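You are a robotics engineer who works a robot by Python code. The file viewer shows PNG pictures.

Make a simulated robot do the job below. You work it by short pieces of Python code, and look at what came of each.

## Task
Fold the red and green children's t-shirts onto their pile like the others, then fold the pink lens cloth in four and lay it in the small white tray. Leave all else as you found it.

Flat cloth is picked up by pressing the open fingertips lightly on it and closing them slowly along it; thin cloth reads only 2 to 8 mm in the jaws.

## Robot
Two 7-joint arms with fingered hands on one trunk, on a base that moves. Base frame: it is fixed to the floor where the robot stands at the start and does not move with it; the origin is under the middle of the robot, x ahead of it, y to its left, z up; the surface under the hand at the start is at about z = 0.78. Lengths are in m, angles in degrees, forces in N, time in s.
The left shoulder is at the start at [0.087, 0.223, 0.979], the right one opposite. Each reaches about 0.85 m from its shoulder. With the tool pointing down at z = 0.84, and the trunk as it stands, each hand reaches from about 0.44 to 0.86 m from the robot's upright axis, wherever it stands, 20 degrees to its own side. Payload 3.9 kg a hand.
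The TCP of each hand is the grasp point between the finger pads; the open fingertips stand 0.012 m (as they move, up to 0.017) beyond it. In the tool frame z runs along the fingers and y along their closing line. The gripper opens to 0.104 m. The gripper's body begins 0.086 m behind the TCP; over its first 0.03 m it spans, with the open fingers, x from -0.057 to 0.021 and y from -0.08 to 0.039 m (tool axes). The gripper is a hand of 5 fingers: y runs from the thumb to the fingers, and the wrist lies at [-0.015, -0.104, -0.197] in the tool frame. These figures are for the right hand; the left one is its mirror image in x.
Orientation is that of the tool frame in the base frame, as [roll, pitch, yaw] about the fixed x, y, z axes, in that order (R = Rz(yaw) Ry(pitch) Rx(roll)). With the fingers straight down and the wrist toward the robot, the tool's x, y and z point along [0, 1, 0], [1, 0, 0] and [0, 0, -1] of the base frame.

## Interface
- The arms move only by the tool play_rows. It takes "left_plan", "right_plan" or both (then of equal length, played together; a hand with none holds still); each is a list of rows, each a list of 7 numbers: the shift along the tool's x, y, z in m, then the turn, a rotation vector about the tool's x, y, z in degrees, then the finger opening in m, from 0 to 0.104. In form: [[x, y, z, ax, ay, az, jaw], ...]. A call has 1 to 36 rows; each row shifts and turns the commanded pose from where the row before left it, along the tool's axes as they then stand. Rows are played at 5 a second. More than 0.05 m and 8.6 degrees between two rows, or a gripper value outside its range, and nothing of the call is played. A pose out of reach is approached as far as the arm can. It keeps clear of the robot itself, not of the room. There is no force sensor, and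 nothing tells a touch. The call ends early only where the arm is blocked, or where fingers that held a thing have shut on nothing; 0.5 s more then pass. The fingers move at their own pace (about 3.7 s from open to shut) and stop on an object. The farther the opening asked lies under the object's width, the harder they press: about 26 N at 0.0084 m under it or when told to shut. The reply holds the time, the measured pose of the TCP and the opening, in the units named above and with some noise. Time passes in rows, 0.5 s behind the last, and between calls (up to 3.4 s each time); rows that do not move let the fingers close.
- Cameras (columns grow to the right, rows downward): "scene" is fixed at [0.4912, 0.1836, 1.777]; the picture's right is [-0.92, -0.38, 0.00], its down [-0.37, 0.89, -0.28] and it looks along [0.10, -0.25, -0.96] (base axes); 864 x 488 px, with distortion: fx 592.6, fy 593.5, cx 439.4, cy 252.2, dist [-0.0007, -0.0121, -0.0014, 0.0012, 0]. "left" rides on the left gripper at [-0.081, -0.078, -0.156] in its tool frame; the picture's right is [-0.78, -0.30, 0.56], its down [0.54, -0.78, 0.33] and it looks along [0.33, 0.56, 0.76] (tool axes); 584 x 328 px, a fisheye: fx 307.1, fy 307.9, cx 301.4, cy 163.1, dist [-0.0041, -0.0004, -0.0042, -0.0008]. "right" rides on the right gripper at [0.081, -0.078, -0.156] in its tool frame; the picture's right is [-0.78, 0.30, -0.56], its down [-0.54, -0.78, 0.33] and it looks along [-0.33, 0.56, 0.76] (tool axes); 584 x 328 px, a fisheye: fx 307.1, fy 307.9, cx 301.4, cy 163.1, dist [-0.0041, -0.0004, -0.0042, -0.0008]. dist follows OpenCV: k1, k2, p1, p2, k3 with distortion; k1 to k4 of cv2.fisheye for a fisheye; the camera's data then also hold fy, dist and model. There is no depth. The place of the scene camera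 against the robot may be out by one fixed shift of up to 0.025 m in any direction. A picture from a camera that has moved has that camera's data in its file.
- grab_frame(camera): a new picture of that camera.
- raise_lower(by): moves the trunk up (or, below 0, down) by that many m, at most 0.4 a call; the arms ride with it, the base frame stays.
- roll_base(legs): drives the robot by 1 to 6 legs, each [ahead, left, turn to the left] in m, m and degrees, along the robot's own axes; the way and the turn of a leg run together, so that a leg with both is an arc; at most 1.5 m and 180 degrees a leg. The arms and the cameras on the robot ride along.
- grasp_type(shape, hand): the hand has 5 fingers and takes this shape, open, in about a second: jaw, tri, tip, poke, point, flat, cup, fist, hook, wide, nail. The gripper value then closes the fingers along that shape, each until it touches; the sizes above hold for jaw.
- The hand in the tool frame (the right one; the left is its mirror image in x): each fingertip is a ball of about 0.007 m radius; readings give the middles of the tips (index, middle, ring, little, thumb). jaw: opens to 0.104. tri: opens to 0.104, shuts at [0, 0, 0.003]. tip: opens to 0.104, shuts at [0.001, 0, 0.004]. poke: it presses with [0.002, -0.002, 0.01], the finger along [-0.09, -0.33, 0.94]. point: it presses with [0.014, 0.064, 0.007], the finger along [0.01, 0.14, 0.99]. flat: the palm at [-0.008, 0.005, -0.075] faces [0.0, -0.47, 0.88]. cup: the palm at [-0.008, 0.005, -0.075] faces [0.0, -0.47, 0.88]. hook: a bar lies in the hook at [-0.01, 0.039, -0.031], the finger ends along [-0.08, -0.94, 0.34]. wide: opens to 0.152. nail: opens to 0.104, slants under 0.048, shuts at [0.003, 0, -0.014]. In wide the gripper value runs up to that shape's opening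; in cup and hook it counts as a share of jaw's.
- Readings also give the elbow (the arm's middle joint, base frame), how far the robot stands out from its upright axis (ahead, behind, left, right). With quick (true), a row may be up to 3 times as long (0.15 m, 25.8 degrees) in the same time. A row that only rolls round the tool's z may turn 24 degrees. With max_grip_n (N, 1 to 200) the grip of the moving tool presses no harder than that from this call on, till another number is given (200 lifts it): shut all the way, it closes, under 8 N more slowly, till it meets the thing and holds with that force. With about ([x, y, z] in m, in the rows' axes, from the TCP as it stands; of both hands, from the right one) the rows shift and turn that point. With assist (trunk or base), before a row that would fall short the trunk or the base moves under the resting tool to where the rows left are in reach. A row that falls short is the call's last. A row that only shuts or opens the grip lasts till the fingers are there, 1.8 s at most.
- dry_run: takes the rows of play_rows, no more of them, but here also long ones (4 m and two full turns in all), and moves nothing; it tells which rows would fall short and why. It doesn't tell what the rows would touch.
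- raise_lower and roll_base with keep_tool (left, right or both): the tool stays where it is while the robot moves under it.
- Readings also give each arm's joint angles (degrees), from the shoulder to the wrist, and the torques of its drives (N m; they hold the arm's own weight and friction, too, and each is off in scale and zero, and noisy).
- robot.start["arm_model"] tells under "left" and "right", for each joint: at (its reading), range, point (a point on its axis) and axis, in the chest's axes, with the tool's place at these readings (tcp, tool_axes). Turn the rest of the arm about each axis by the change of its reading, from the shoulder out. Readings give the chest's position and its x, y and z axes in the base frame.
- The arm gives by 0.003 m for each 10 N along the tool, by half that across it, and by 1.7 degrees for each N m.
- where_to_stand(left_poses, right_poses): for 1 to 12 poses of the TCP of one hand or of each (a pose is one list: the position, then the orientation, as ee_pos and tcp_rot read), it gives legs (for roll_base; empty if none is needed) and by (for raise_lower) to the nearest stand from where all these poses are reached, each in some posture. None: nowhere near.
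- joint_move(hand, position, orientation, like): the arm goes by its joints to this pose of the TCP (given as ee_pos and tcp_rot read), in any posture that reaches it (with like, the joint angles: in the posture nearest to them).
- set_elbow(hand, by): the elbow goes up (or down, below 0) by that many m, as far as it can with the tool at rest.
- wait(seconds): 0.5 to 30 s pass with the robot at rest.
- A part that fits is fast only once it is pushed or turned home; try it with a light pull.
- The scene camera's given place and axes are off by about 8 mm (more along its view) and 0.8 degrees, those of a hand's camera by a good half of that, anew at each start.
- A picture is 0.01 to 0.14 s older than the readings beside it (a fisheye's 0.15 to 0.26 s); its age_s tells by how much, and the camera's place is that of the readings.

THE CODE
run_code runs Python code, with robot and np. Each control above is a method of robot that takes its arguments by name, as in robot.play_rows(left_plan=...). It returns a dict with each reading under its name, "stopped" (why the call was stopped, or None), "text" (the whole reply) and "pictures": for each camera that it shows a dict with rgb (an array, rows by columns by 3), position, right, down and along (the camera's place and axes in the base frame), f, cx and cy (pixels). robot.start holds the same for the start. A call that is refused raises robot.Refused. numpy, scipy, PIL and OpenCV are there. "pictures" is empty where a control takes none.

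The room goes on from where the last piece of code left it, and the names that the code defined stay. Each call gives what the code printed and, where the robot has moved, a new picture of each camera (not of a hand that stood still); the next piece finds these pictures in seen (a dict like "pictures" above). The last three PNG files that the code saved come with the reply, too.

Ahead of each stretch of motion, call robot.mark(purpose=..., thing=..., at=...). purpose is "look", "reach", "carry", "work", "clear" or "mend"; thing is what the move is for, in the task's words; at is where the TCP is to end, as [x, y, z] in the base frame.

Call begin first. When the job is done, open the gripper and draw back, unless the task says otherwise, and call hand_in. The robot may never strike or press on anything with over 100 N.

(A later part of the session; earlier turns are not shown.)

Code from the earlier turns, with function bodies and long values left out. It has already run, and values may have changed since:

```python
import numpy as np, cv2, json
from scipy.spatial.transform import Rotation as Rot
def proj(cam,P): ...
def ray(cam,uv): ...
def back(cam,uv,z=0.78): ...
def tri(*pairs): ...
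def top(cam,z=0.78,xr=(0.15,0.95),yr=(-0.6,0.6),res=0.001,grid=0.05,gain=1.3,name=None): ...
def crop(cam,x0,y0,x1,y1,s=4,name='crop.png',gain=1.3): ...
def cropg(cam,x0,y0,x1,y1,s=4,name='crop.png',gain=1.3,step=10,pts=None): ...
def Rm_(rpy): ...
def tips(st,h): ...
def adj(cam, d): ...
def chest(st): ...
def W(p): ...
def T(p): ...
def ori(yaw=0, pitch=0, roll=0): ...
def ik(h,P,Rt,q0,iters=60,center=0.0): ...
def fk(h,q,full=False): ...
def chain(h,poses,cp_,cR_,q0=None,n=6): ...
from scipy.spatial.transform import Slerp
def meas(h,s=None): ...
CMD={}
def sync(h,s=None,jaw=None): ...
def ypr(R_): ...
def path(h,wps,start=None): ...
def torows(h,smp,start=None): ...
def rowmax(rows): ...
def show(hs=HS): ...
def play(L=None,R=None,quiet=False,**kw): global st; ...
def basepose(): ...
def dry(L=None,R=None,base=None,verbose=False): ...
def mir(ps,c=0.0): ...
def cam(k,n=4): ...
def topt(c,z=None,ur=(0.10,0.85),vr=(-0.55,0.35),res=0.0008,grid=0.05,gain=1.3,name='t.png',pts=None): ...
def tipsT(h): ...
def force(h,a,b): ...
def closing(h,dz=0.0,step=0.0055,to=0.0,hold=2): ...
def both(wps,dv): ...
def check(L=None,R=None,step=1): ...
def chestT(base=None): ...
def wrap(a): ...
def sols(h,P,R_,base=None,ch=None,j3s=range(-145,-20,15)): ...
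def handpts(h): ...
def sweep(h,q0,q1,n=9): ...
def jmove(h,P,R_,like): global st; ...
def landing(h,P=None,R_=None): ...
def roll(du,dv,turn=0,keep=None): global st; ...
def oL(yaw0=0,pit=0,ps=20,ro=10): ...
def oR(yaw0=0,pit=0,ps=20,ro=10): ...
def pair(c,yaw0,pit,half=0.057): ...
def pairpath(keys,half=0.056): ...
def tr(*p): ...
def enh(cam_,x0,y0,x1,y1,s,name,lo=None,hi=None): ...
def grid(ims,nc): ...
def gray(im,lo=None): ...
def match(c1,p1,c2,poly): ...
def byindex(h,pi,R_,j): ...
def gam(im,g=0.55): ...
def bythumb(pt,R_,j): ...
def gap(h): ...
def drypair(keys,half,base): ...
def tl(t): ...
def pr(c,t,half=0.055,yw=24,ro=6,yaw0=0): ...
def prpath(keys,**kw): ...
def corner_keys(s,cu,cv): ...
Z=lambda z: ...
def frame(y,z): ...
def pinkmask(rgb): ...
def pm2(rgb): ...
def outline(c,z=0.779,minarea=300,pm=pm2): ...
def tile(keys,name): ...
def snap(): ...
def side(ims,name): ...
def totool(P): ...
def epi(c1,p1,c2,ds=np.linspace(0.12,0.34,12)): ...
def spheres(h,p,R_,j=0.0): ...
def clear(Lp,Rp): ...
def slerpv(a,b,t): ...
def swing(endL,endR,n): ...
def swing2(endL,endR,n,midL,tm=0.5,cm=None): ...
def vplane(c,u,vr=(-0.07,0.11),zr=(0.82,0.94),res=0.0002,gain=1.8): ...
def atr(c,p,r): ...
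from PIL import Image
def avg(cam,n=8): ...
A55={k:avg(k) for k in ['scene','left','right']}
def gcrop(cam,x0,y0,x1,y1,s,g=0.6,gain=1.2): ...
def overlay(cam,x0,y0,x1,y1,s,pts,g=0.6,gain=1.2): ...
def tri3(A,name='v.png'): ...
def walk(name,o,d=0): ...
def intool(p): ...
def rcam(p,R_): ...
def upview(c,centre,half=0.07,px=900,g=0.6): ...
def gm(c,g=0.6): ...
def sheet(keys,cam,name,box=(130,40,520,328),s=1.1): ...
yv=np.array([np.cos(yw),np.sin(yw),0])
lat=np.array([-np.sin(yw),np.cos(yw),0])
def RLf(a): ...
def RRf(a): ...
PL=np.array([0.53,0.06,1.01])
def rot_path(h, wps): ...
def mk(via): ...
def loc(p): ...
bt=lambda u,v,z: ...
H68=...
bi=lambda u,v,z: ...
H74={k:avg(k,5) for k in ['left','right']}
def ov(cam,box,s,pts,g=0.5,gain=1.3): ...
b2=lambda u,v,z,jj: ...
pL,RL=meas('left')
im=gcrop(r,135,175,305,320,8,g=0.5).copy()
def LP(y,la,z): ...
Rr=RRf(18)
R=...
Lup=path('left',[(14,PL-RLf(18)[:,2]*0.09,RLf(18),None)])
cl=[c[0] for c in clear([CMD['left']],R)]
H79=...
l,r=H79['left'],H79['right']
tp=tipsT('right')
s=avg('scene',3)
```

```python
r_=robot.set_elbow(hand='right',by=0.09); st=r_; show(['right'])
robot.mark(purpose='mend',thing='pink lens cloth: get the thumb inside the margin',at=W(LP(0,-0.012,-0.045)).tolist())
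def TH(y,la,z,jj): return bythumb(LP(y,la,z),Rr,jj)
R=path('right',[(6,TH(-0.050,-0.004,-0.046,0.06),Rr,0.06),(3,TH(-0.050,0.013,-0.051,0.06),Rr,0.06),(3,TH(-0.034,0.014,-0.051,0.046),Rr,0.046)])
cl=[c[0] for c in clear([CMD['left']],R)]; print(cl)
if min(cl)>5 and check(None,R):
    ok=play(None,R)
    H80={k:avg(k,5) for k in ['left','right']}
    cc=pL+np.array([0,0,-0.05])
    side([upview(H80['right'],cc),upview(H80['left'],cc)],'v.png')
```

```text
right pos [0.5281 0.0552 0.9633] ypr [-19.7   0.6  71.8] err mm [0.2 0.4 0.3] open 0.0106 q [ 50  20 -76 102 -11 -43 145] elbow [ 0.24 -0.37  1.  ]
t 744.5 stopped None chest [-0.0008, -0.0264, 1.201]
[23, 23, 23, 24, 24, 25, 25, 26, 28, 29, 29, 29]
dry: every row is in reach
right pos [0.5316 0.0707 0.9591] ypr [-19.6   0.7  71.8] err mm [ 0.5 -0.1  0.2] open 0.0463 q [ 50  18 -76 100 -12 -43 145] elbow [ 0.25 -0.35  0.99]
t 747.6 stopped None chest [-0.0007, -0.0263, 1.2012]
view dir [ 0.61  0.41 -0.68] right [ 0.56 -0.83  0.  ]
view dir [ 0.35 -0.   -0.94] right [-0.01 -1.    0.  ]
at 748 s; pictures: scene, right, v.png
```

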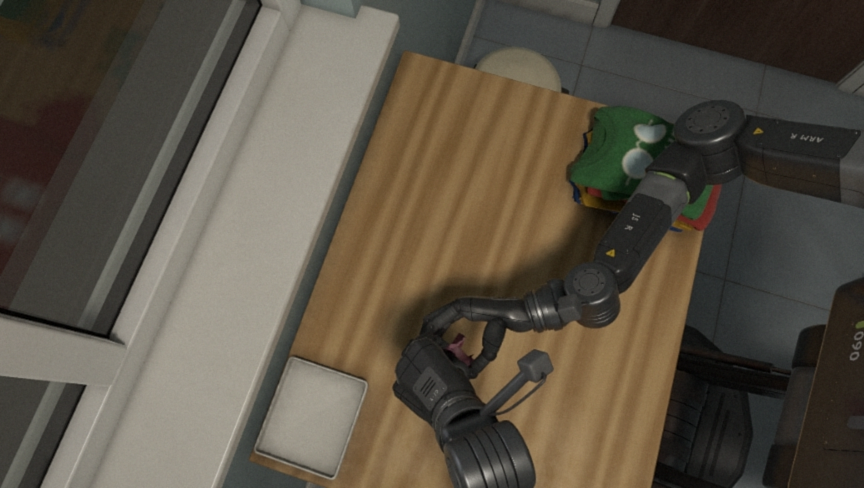

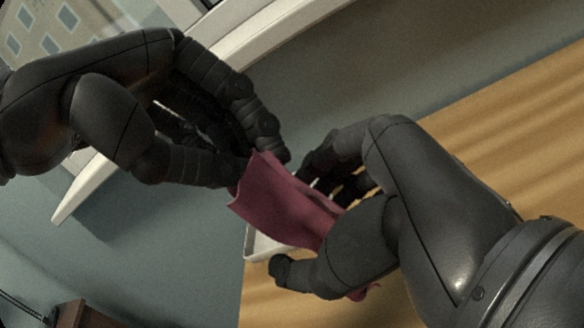

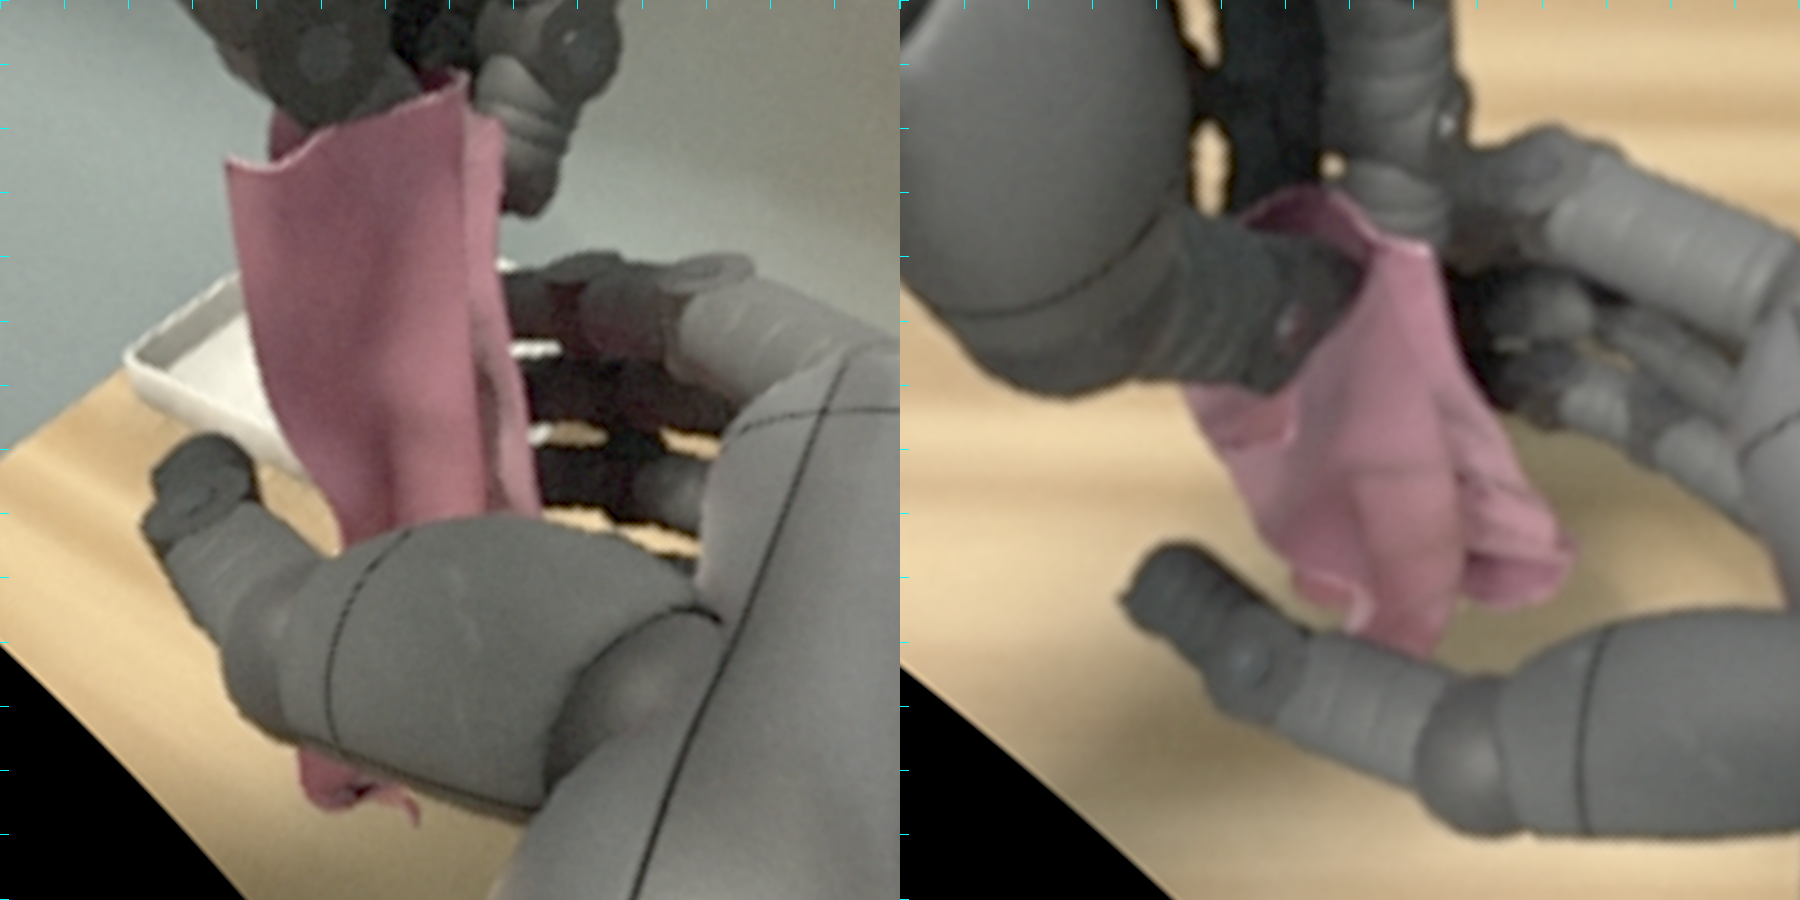

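```python
robot.mark(purpose='mend',thing='pink lens cloth: lay it curled side up on the table',at=W([0.42,0.152,0.796]).tolist())
Rt=ori(55,22,0)
Rm=Slerp([0,1],Rot.from_matrix([Rr,Rt]))
R=path('right',[(2,TH(-0.048,0.012,-0.050,0.06),Rr,0.06),(5,LP(-0.014,-0.07,-0.028),Rr,0.06),(8,[0.46,-0.03,0.95],Rm(0.5).as_matrix(),0.04),(10,[0.42,-0.01,0.89],Rt,0.02)])
L=path('left',[(6,None,None,None),(9,[0.47,0.16,0.96],ori(-58,6,-8),None),(8,[0.425,0.245,0.905],ori(-86,0,0),None),(3,[0.422,0.245,0.884],ori(-88,0,0),None),(4,[0.42,0.205,0.862],ori(-88,-6,0),None),(4,[0.42,0.168,0.826],ori(-88,-14,0),None),(4,[0.42,0.152,0.798],ori(-88,-20,0),None)])
print(rowmax(torows('left',L)),rowmax(torows('right',R)))
cl=[c[0] for c in clear(L,R)]; print(cl)
if min(cl)>15 and check(L,R):
    ok=play(L,R,max_grip_n=12)
    H81={k:avg(k,5) for k in ['scene','left','right']}
    side([topt(gm(H81['left']),0.785,(0.35,0.49),(0.13,0.31),0.0002,0.02,1.2,None),upview(H81['right'],[0.41,0.20,0.79],px=700)],'v.png')
```

```text
(np.float64(0.0173), np.float64(4.3)) (np.float64(0.0204), np.float64(5.7))
[29, 28, 25, 25, 29, 39, 53, 62, 73, 86, 97, 109, 121, 130, 139, 145, 153, 161, 169, 175, 179, 181, 181, 176, 172, 172, 166, 154, 140, 128, 117, 105, 95, 87, 82, 78, 76, 73]
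dry: every row is in reach
left pos [0.4204 0.1515 0.7974] ypr [-87.9 -19.9   0.1] err mm [ 0.4 -0.5 -0.6] open 0.0062 q [ 40  47 -56 104  68 -77 -38] elbow [0.23 0.41 1.03]
right pos [ 0.4205 -0.01    0.8899] ypr [54.8 22.  -0.1] err mm [ 0.5  0.  -0.1] open 0.0214 q [  89   29 -121  116   -3  -28   92] elbow [ 0.3  -0.42  1.18]
t 756.2 stopped None chest [-0.0011, -0.0266, 1.2016]
view dir [ 0.35  0.73 -0.58] right [ 0.9  -0.44  0.  ]
at 756 s; pictures: scene, right, left, v.png
```

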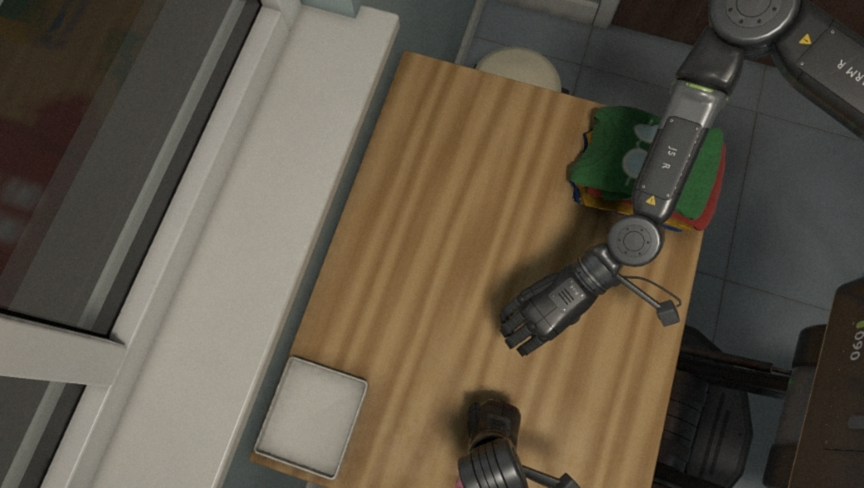

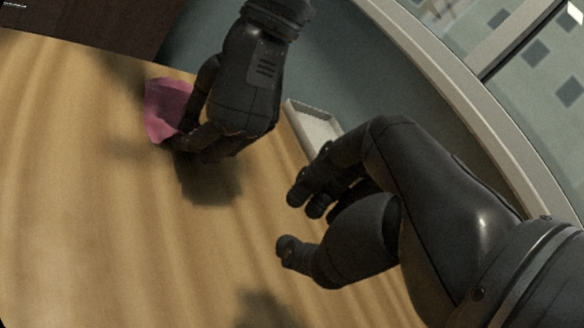

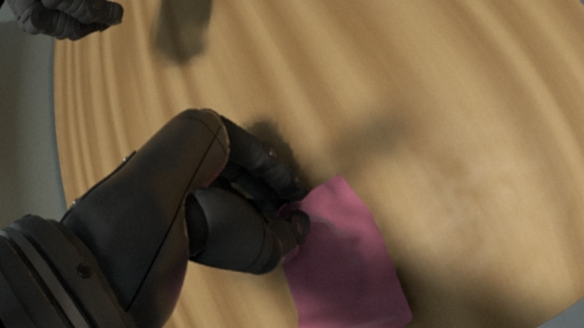

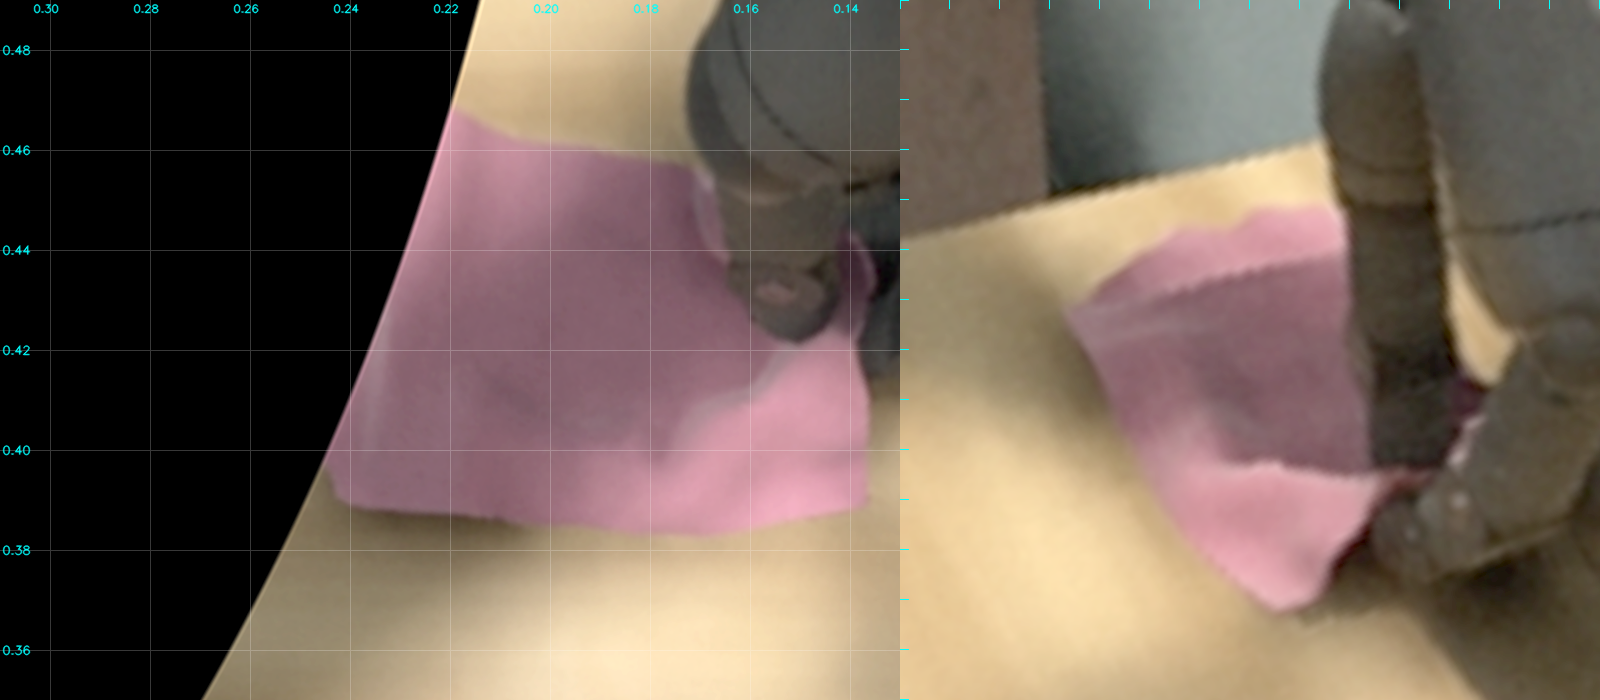

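```python
H81={k:avg(k,10) for k in ['scene','left','right']}
side([gcrop(H81['right'],130,60,215,155,10,g=0.6,gain=1.3),gcrop(H81['left'],270,165,430,328,5,g=0.55,gain=1.3)],'v.png')
Image.fromarray(topt(gm(H81['right']),0.785,(0.35,0.49),(0.13,0.31),0.0002,0.02,1.2,None)).save('w.png')
```

```text
at 756 s; pictures: v.png, w.png
```

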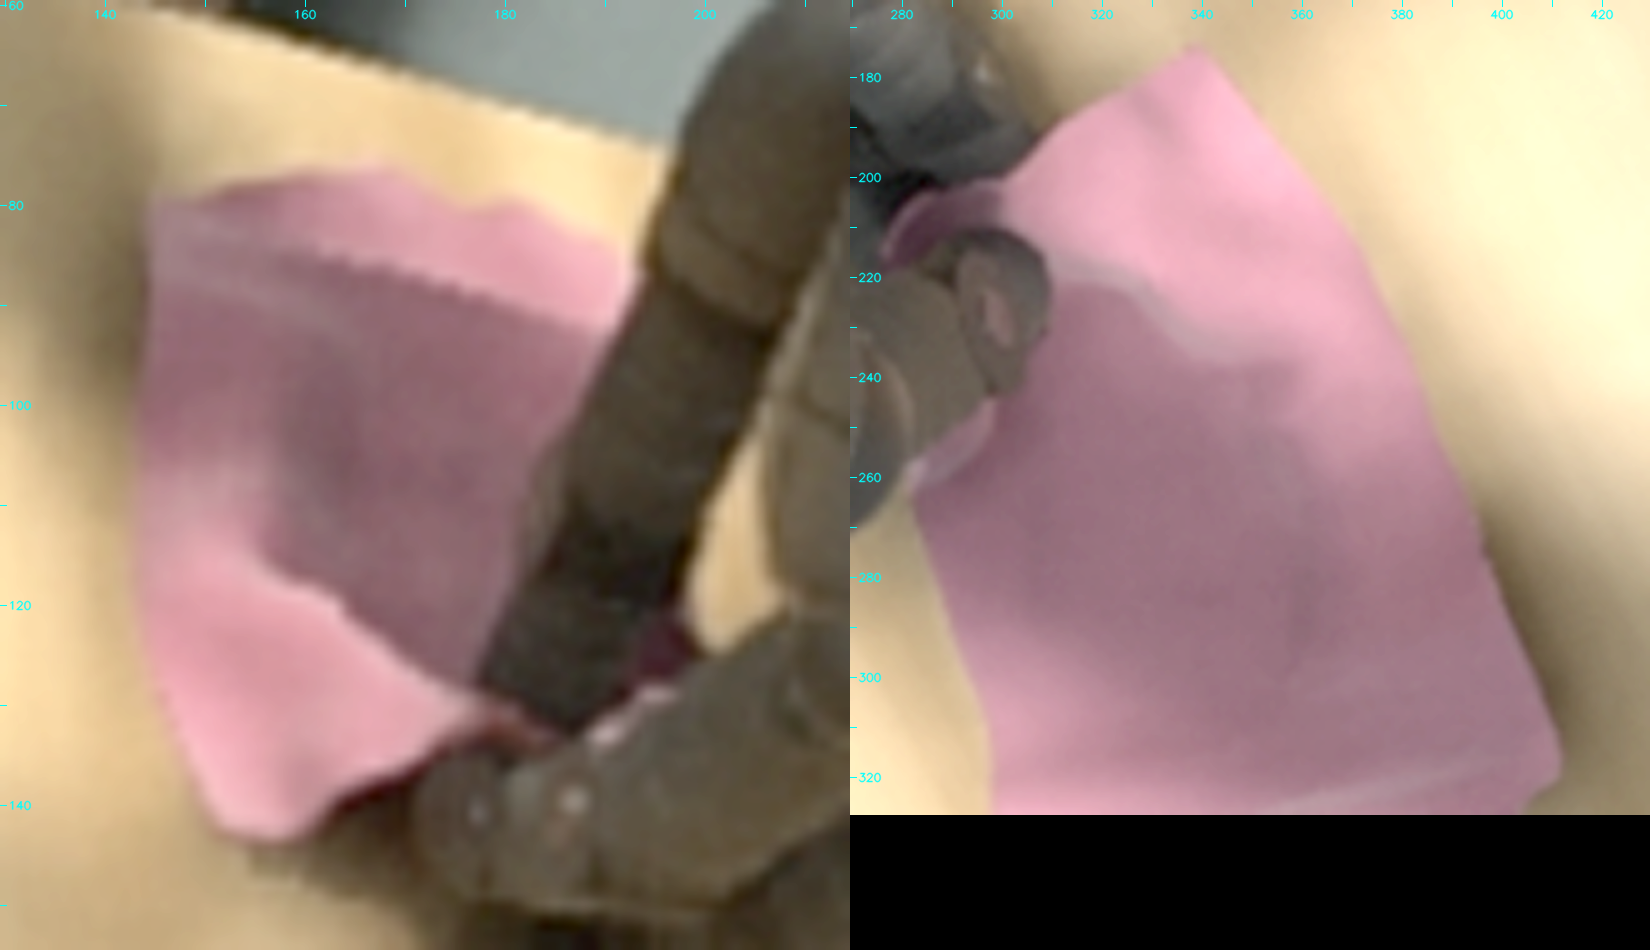

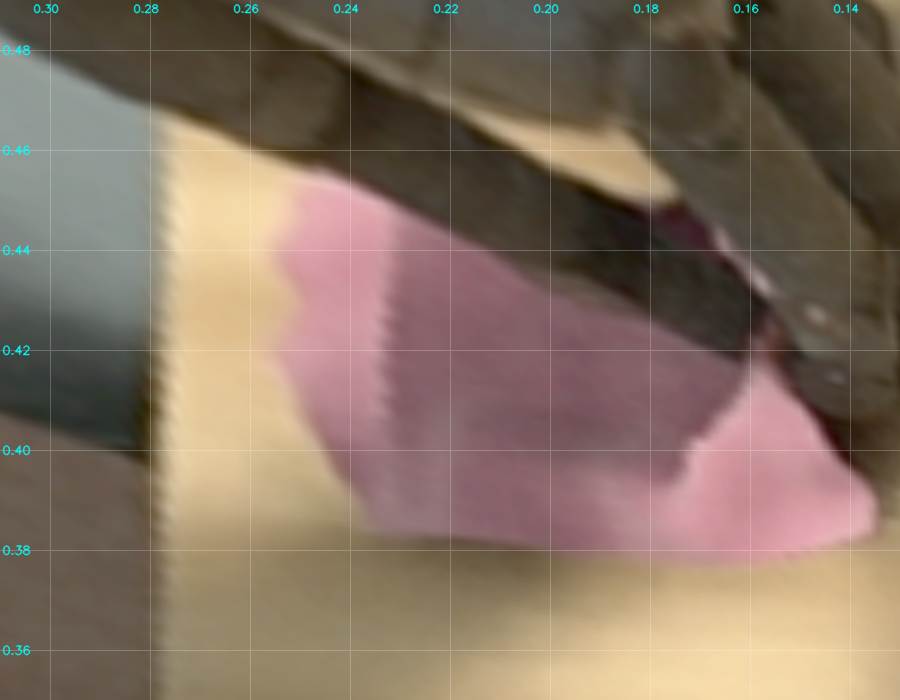

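```python
H57=H81
tgt=np.array([[0.39,0.24,0.785],[0.45,0.25,0.785],[0.385,0.20,0.785]])
for p,y,pt in [([0.34,0.17,0.83],45,30),([0.35,0.19,0.82],50,30),([0.35,0.20,0.82],60,35),([0.34,0.15,0.82],30,40),([0.36,0.21,0.82],55,40)]:
    R_=ori(y,pt,0); c=rcam(p,R_)
    print(p,y,pt,'cam',np.round(T(c['position']),3),np.round(proj(c,W(tgt))).tolist(),'clear',clear([CMD['left']],[[np.array(p),R_,0.02]]))
    check(None,rot_path('right',[([0.35,0.06,0.86],ori(50,28,0)),(p,R_)]))
```

```text
[0.34, 0.17, 0.83] 45 30 cam [0.181 0.125 0.926] [[254.0, 181.0], [286.0, 172.0], [275.0, 217.0]] clear [(17, 88)]
dry: every row is in reach
[0.35, 0.19, 0.82] 50 30 cam [0.195 0.132 0.916] [[271.0, 194.0], [305.0, 187.0], [291.0, 234.0]] clear [(2, 83)]
dry: every row is in reach
[0.35, 0.2, 0.82] 60 35 cam [0.204 0.109 0.903] [[282.0, 217.0], [319.0, 216.0], [300.0, 255.0]] clear [(6, 88)]
dry: every row is in reach
[0.34, 0.15, 0.82] 30 40 cam [0.162 0.141 0.89 ] [[214.0, 163.0], [238.0, 153.0], [244.0, 196.0]] clear [(32, 83)]
dry: every row is in reach
[0.36, 0.21, 0.82] 55 40 cam [0.203 0.126 0.89 ] [[273.0, 227.0], [307.0, 223.0], [297.0, 267.0]] clear [(3, 86)]
dry: every row is in reach
at 756 s; pictures: scene
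```

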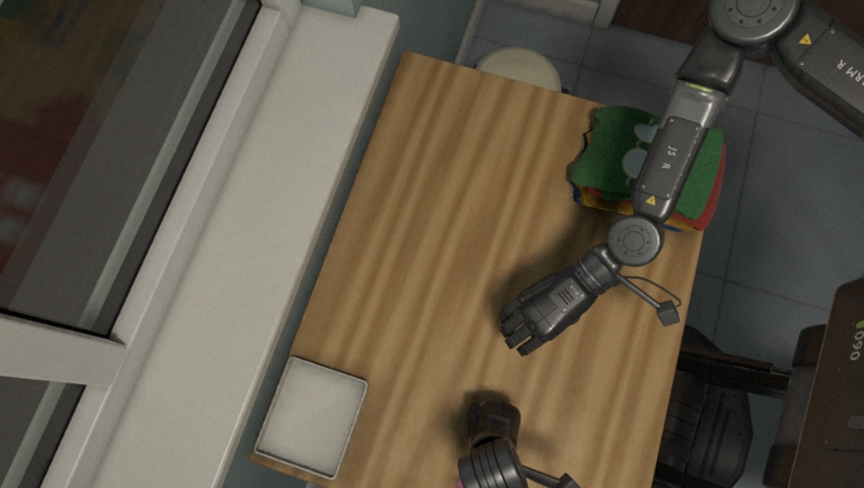

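```python
robot.mark(purpose='reach',thing='pink lens cloth (tucked end)',at=W([0.42,0.275,0.84]).tolist())
L=path('left',[(5,[0.42,0.150,0.801],ori(-88,-20,0),0.03),(4,[0.42,0.160,0.83],ori(-88,-12,0),0.036),(9,[0.435,0.285,0.845],ori(-85,25,0),0.045)])
R=path('right',[(8,None,None,None),(10,[0.425,0.10,0.85],ori(58,26,0),0.02)])
cl=[c[0] for c in clear(L,R)]; print(cl)
if min(cl)>15 and check(L,R):
    ok=play(L,R,max_grip_n=12)
    H82={k:avg(k,6) for k in ['scene','left','right']}
    side([topt(gm(H82['left']),0.785,(0.35,0.49),(0.12,0.30),0.0002,0.02,1.2,None),topt(gm(H82['right']),0.785,(0.35,0.49),(0.12,0.30),0.0002,0.02,1.2,None)],'v.png')
```

```text
[73, 72, 71, 70, 69, 69, 71, 74, 72, 75, 79, 81, 85, 91, 98, 105, 111, 115]
dry: every row is in reach
left pos [0.435  0.2849 0.8439] ypr [-85.   25.2   0.3] err mm [-0.  -0.1 -1.1] open 0.0434 q [ 18  64 -28  78 131 -74 -98] elbow [0.14 0.47 1.06]
right pos [0.426  0.1005 0.8498] ypr [57.7 25.8 -0.3] err mm [ 1.   0.5 -0.2] open 0.0214 q [  77   13 -115  100   -8  -29   92] elbow [ 0.32 -0.33  1.11]
t 761.1 stopped None chest [-0.0015, -0.0248, 1.2015]
at 761 s; pictures: scene, right, left, v.png
```

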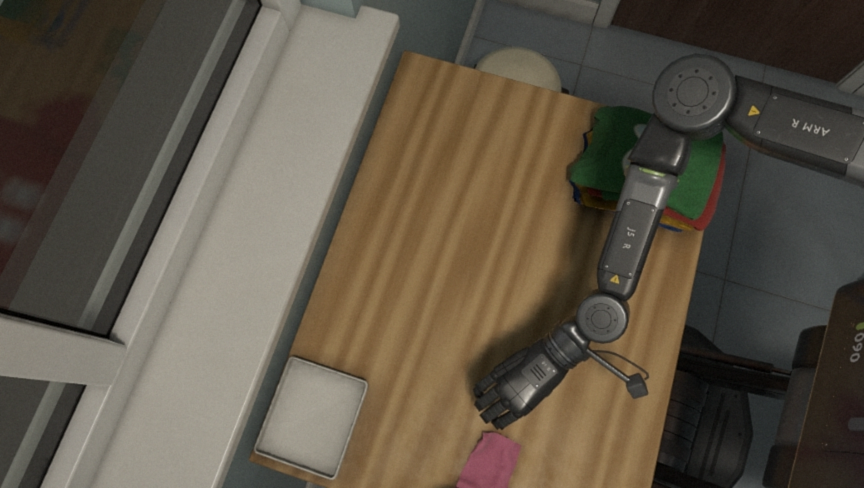

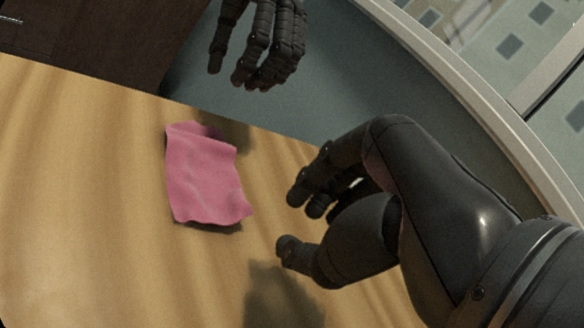

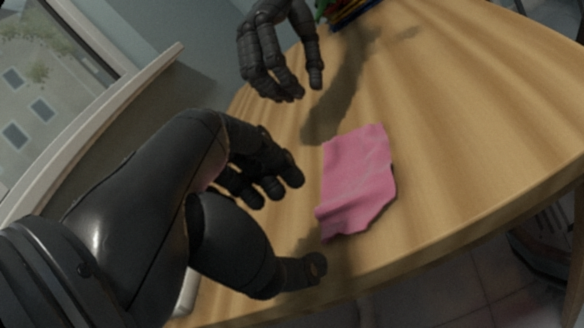

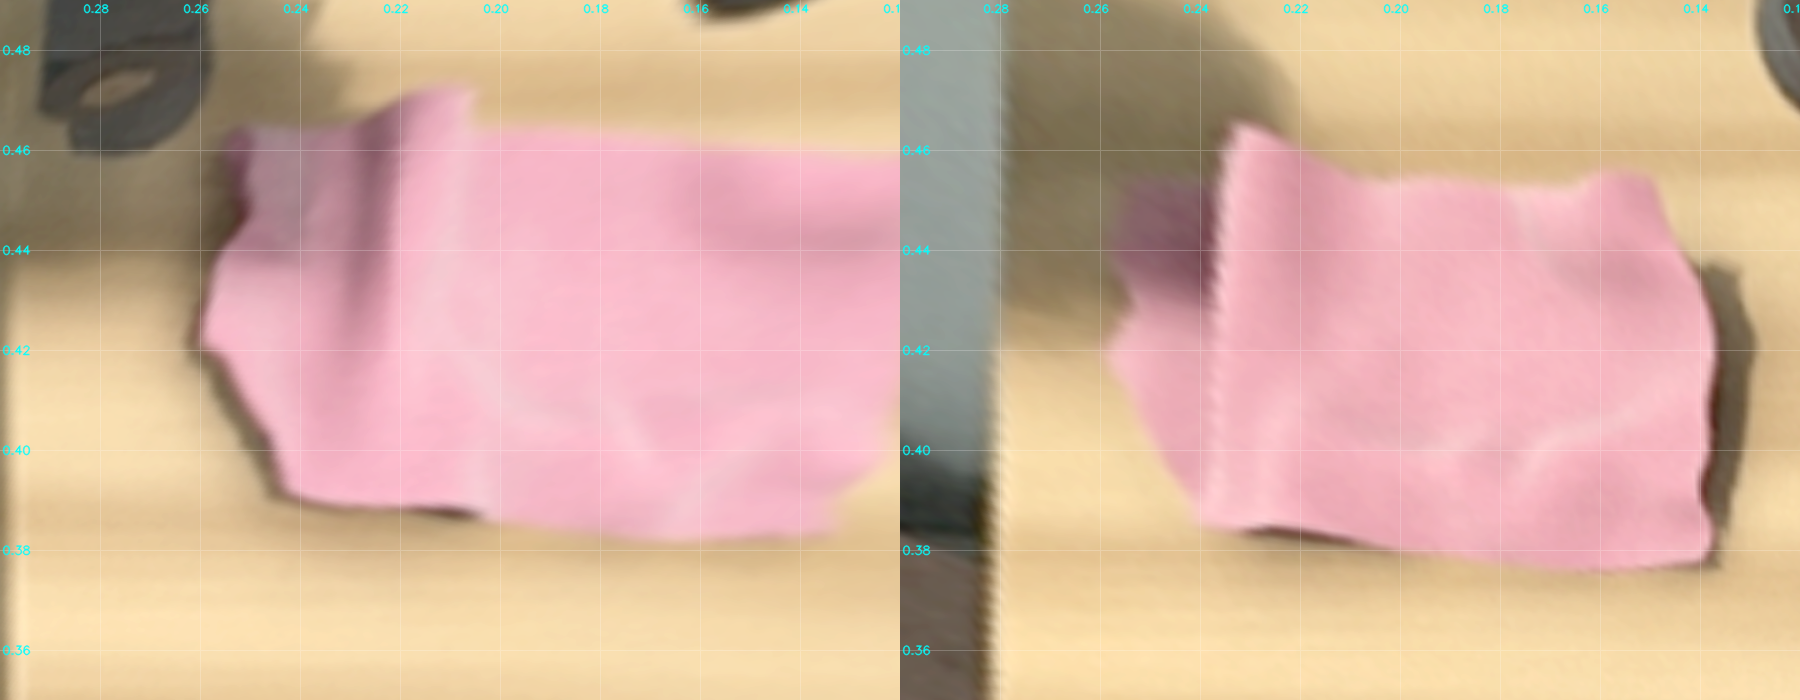

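```python
robot.mark(purpose='work',thing='pink lens cloth: slide its end over the table edge',at=W([0.43,0.278,0.80]).tolist())
Rt=ori(62,28,0); j=0.02
Rg=ori(-86,52,0)
L=path('left',[(5,[0.43,0.335,0.835],ori(-86,40,0),0.045),(5,[0.425,0.362,0.797],ori(-84,50,0),0.045)])
R=path('right',[(6,bt(0.423,0.19,0.815),Rt,j),(2,bt(0.423,0.203,0.798),Rt,j),(2,bt(0.423,0.204,0.7892),Rt,j)])
R+=path('right',[(14,bt(0.418,0.264,0.7892),Rt,j)],start=R[-1])
cl=[c[0] for c in clear(L,R)]; print(cl)
if min(cl)>10 and check(L,R):
    ok=play(L,R,max_grip_n=12)
    H83={k:avg(k,6) for k in ['left','right']}
    side([topt(gm(H83['right']),0.783,(0.35,0.49),(0.17,0.35),0.0002,0.02,1.2,None),gcrop(H83['left'],280,110,440,250,6)],'v.png')
```

```text
[114, 109, 103, 95, 86, 79, 79, 80, 85, 88, 87, 84, 80, 75, 70, 64, 59, 53, 48, 43, 38, 34, 32, 30]
dry: left hand would fall short: row 10 (row 10: joint 6 at its end (1 is at the shoulder); short by 0.006 m and 2.0 degrees; the last pose is in reach with the trunk moved by -0.1 m; with assist the robot looks for a place from which the rows are in reach)
at 761 s; pictures: scene
```

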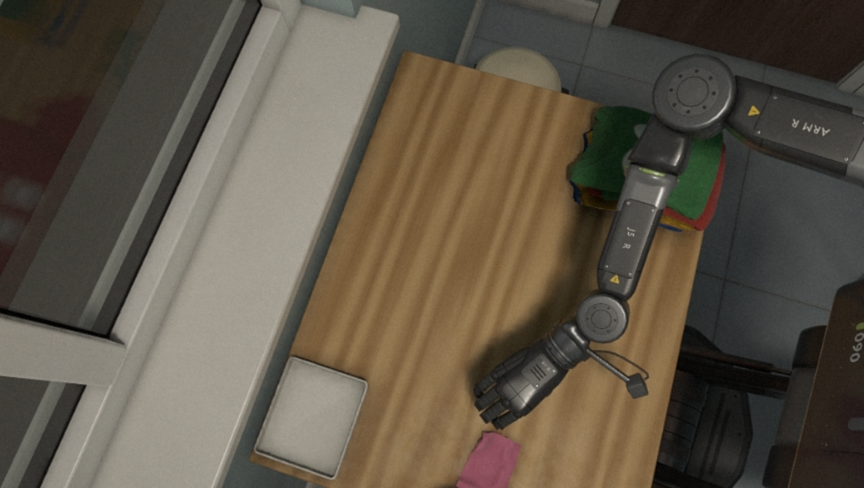

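```python
L=path('left',[(5,[0.42,0.335,0.835],ori(-84,40,0),0.045),(5,[0.403,0.360,0.797],ori(-82,50,0),0.045)])
R=path('right',[(6,bt(0.423,0.19,0.815),Rt,j),(2,bt(0.423,0.203,0.798),Rt,j),(2,bt(0.423,0.204,0.7892),Rt,j)])
R+=path('right',[(14,bt(0.404,0.264,0.7892),Rt,j)],start=R[-1])
cl=[c[0] for c in clear(L,R)]; print(cl)
if min(cl)>10 and check(L,R):
    ok=play(L,R,max_grip_n=12)
    H83={k:avg(k,6) for k in ['left','right']}
    side([topt(gm(H83['right']),0.783,(0.34,0.48),(0.17,0.35),0.0002,0.02,1.2,None),gcrop(H83['left'],280,110,440,250,6)],'v.png')
```

```text
[114, 109, 104, 96, 87, 80, 79, 81, 86, 89, 87, 84, 80, 76, 70, 65, 59, 53, 48, 42, 38, 34, 31, 30]
dry: every row is in reach
left pos [0.4031 0.3599 0.795 ] ypr [-82.   50.2   0.1] err mm [ 0.1 -0.1 -2. ] open 0.0434 q [  26   49  -27   28  142 -110 -124] elbow [0.18 0.42 1.01]
right pos [0.4117 0.2774 0.8021] ypr [62.  28.3 -0.4] err mm [1.1 1.  2. ] open 0.0204 q [ 51 -13 -94  65   5 -21  52] elbow [ 0.26 -0.18  1.  ]
t 766.5 stopped None chest [-0.002, -0.0242, 1.2012]
at 767 s; pictures: scene, right, left, v.png
```

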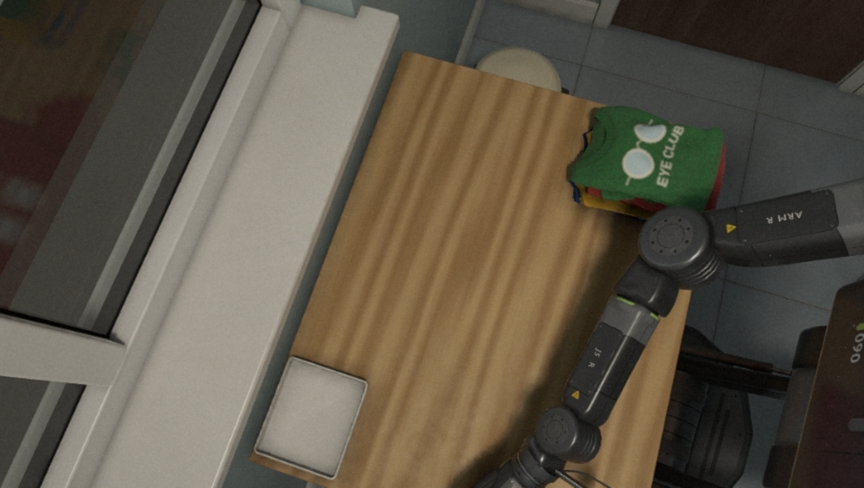

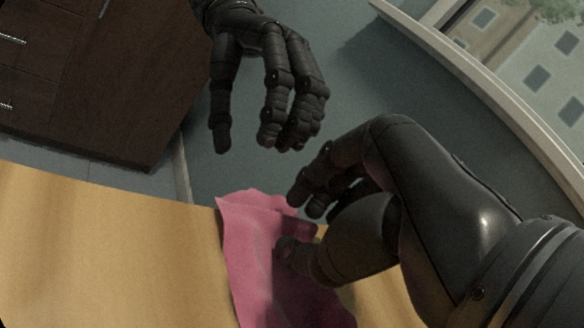

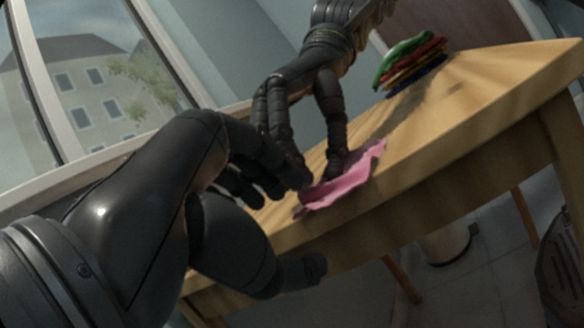

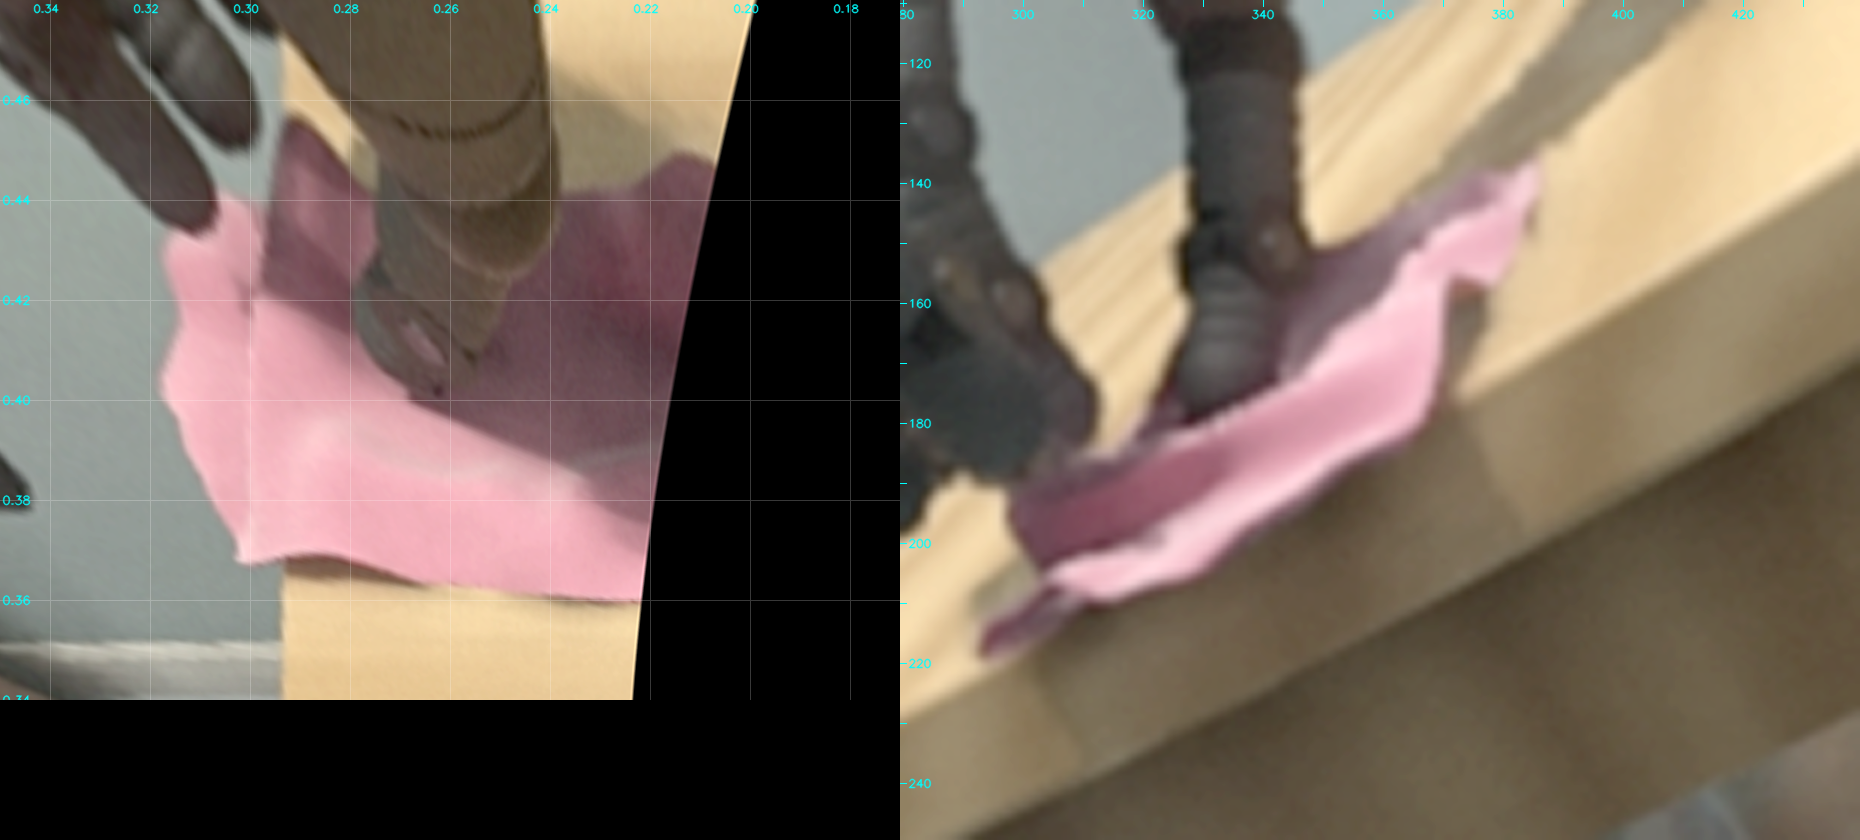

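```python
for p,y,pt in [([0.395,0.345,0.762],-72,64),([0.39,0.345,0.75],-70,60),([0.39,0.34,0.755],-68,66)]:
    L=rot_path('left',[(p,ori(y,pt,0))]); print(p,y,pt,end=' '); check(L)
    R_=ori(y,pt,0); print('  cam',np.round(np.array(p)+R_@[-0.081,-0.078,-0.156],3),'index',np.round(np.array(p)+R_@[-0.006,0.03,0.004],3),'ring',np.round(np.array(p)+R_@[0.028,0.03,0.0],3))
```

```text
[0.395, 0.345, 0.762] -72 64 dry: left hand would fall short: row 2, 3, 4 (row 2: joint 6 at its end (1 is at the shoulder); short by 0.005 m and 2.0 degrees; the last pose is in reach with the trunk moved by -0.1 m; with assist the robot looks for a place from which the rows are in reach)
  cam [0.264 0.486 0.76 ] index [0.394 0.327 0.787] ring [0.426 0.341 0.789]
[0.39, 0.345, 0.75] -70 60 dry: left hand would fall short: row 3 (row 3: joint 5, 6 at its end (1 is at the shoulder); short by 0.008 m and 4.0 degrees; the last pose is in reach with the trunk moved by -0.1 m; with assist the robot looks for a place from which the rows are in reach)
  cam [0.254 0.481 0.76 ] index [0.391 0.326 0.774] ring [0.421 0.34  0.776]
[0.39, 0.34, 0.755] -68 66 dry: left hand would fall short: row 3, 4 (row 3: joint 6 at its end (1 is at the shoulder); short by 0.014 m and 5.0 degrees; the last pose is in reach with the trunk moved by -0.1 m; with assist the robot looks for a place from which the rows are in reach)
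  cam [0.25  0.471 0.747] index [0.39  0.323 0.781] ring [0.421 0.339 0.782]
at 767 s; pictures: scene
```

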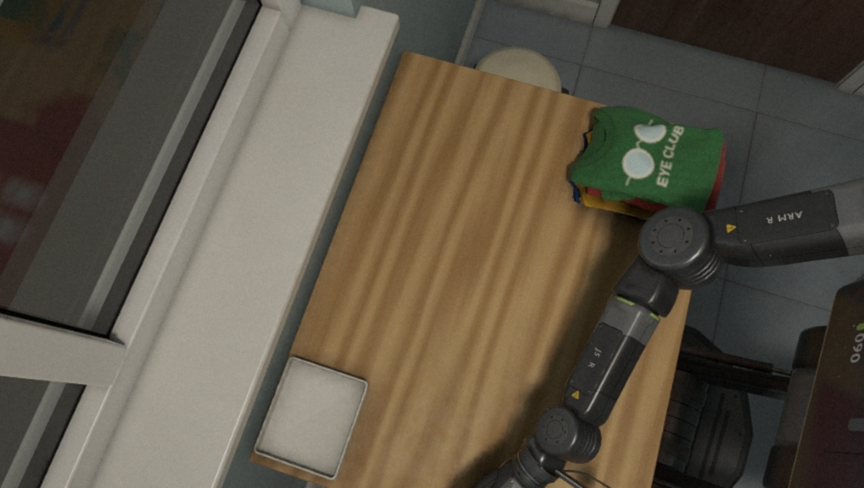

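```python
robot.mark(purpose='reach',thing='pink lens cloth (overhanging end)',at=W([0.412,0.300,0.80]).tolist())
R=path('right',[(2,bt(0.404,0.262,0.803),Rt,j),(5,bt(0.405,0.222,0.803),Rt,j),(3,bt(0.405,0.219,0.7875),Rt,j)])
Rg=ori(-86,54,0)
L=path('left',[(5,None,None,None),(7,b2(0.411,0.3085,0.7675,0.042),Rg,0.042)])
cl=[c[0] for c in clear(L,R)]; print(cl)
if min(cl)>8 and check(L,R):
    ok=play(L,R,max_grip_n=12)
    print(np.round(tipsT('left'),4))
    H84={k:avg(k,8) for k in ['left','right']}
    side([topt(gm(H84['right']),0.783,(0.34,0.48),(0.17,0.35),0.0002,0.02,1.2,None),gcrop(H84['left'],250,140,400,280,6)],'v.png')
```

```text
[31, 32, 38, 47, 57, 61, 57, 47, 36, 25, 17, 13]
dry: every row is in reach
left pos [0.4117 0.2938 0.7925] ypr [-86.1  54.1   0.1] err mm [-0.3 -0.4 -1.3] open 0.0424 q [  23   45  -26   37  142 -105 -121] elbow [0.18 0.41 0.99]
right pos [0.4125 0.2317 0.8003] ypr [61.9 28.3 -0.4] err mm [0.9 0.3 1.9] open 0.0206 q [ 51  -5 -94  74   5 -22  50] elbow [ 0.27 -0.23  0.99]
t 769.4 stopped None chest [-0.002, -0.0249, 1.2012]
[[0.4071 0.2737 0.8128]
 [0.4241 0.2752 0.8123]
 [0.4407 0.2775 0.815 ]
 [0.4549 0.2879 0.8248]
 [0.4097 0.3094 0.7672]]
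at 769 s; pictures: scene, right, left, v.png
```

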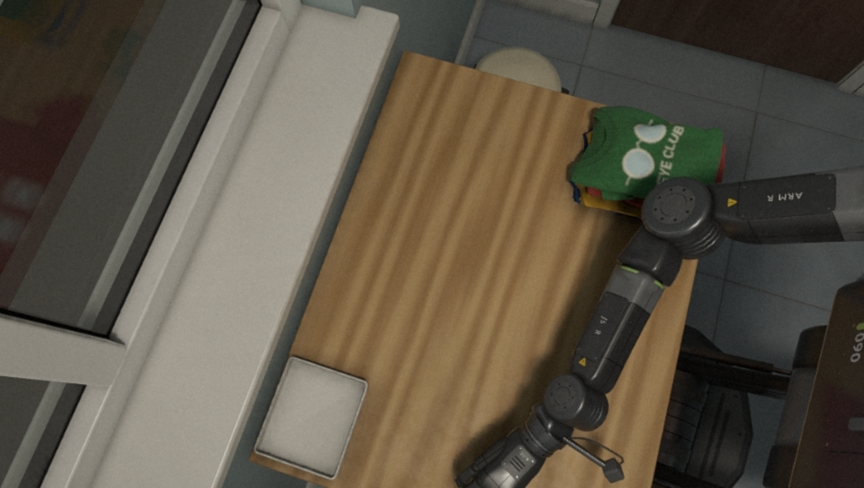

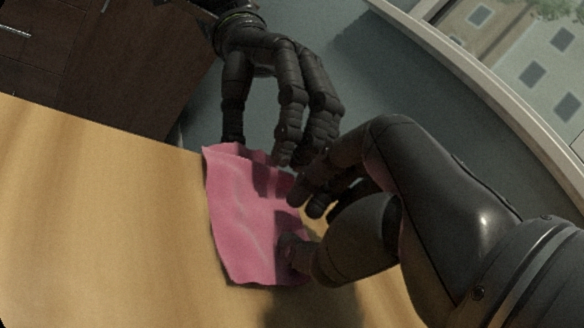

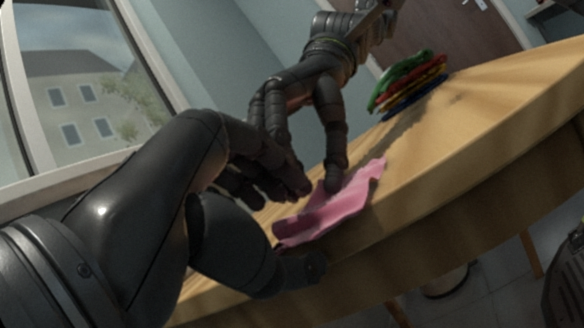

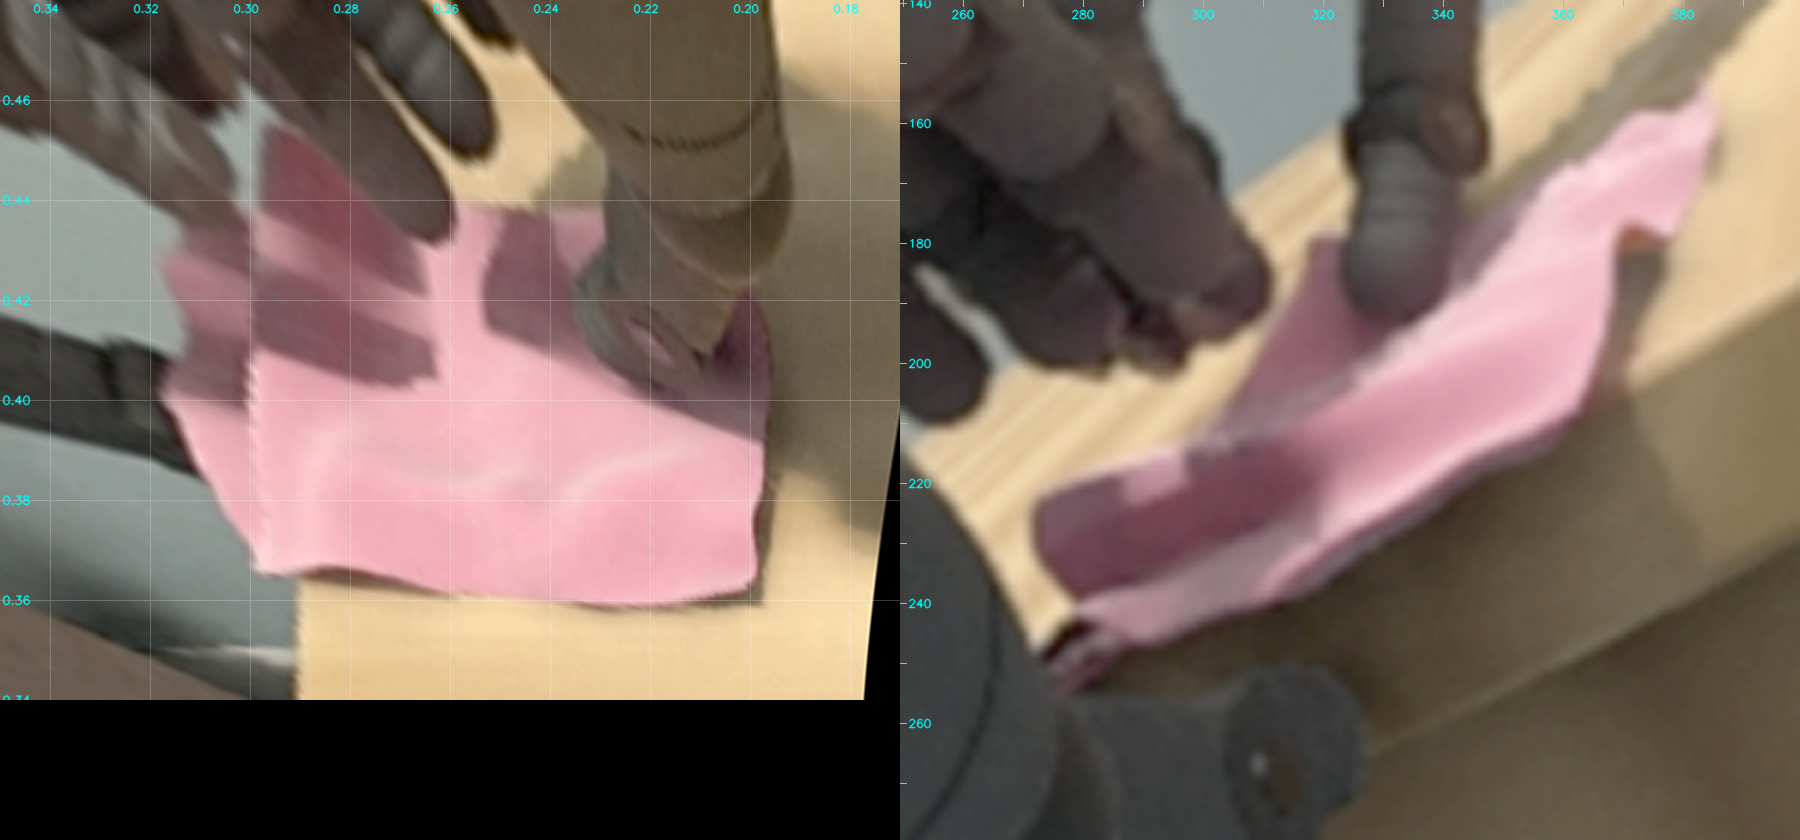

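```python
L=path('left',[(4,b2(0.411,0.3062,0.779,0.032),Rg,0.032),(4,b2(0.412,0.3035,0.789,0.022),Rg,0.022)])
ok=play(L,max_grip_n=12)
print(np.round(tipsT('left'),4))
H85={k:avg(k,8) for k in ['left','right']}
side([gcrop(H85['right'],190,115,310,215,7,g=0.6,gain=1.3),gcrop(H85['left'],255,160,385,260,8,g=0.5,gain=1.4)],'v.png')
```

```text
left pos [0.4128 0.2948 0.8053] ypr [-86.1  54.1   0.1] err mm [ 0.2 -0.2 -1.9] open 0.0241 q [  21   46  -24   42  143 -103 -119] elbow [0.17 0.41 0.99]
t 771.8 stopped None chest [-0.002, -0.0244, 1.2012]
[[0.408  0.282  0.817 ]
 [0.4245 0.2822 0.8188]
 [0.4402 0.2873 0.818 ]
 [0.4548 0.2967 0.827 ]
 [0.4121 0.3018 0.7914]]
at 772 s; pictures: scene, left, v.png
```

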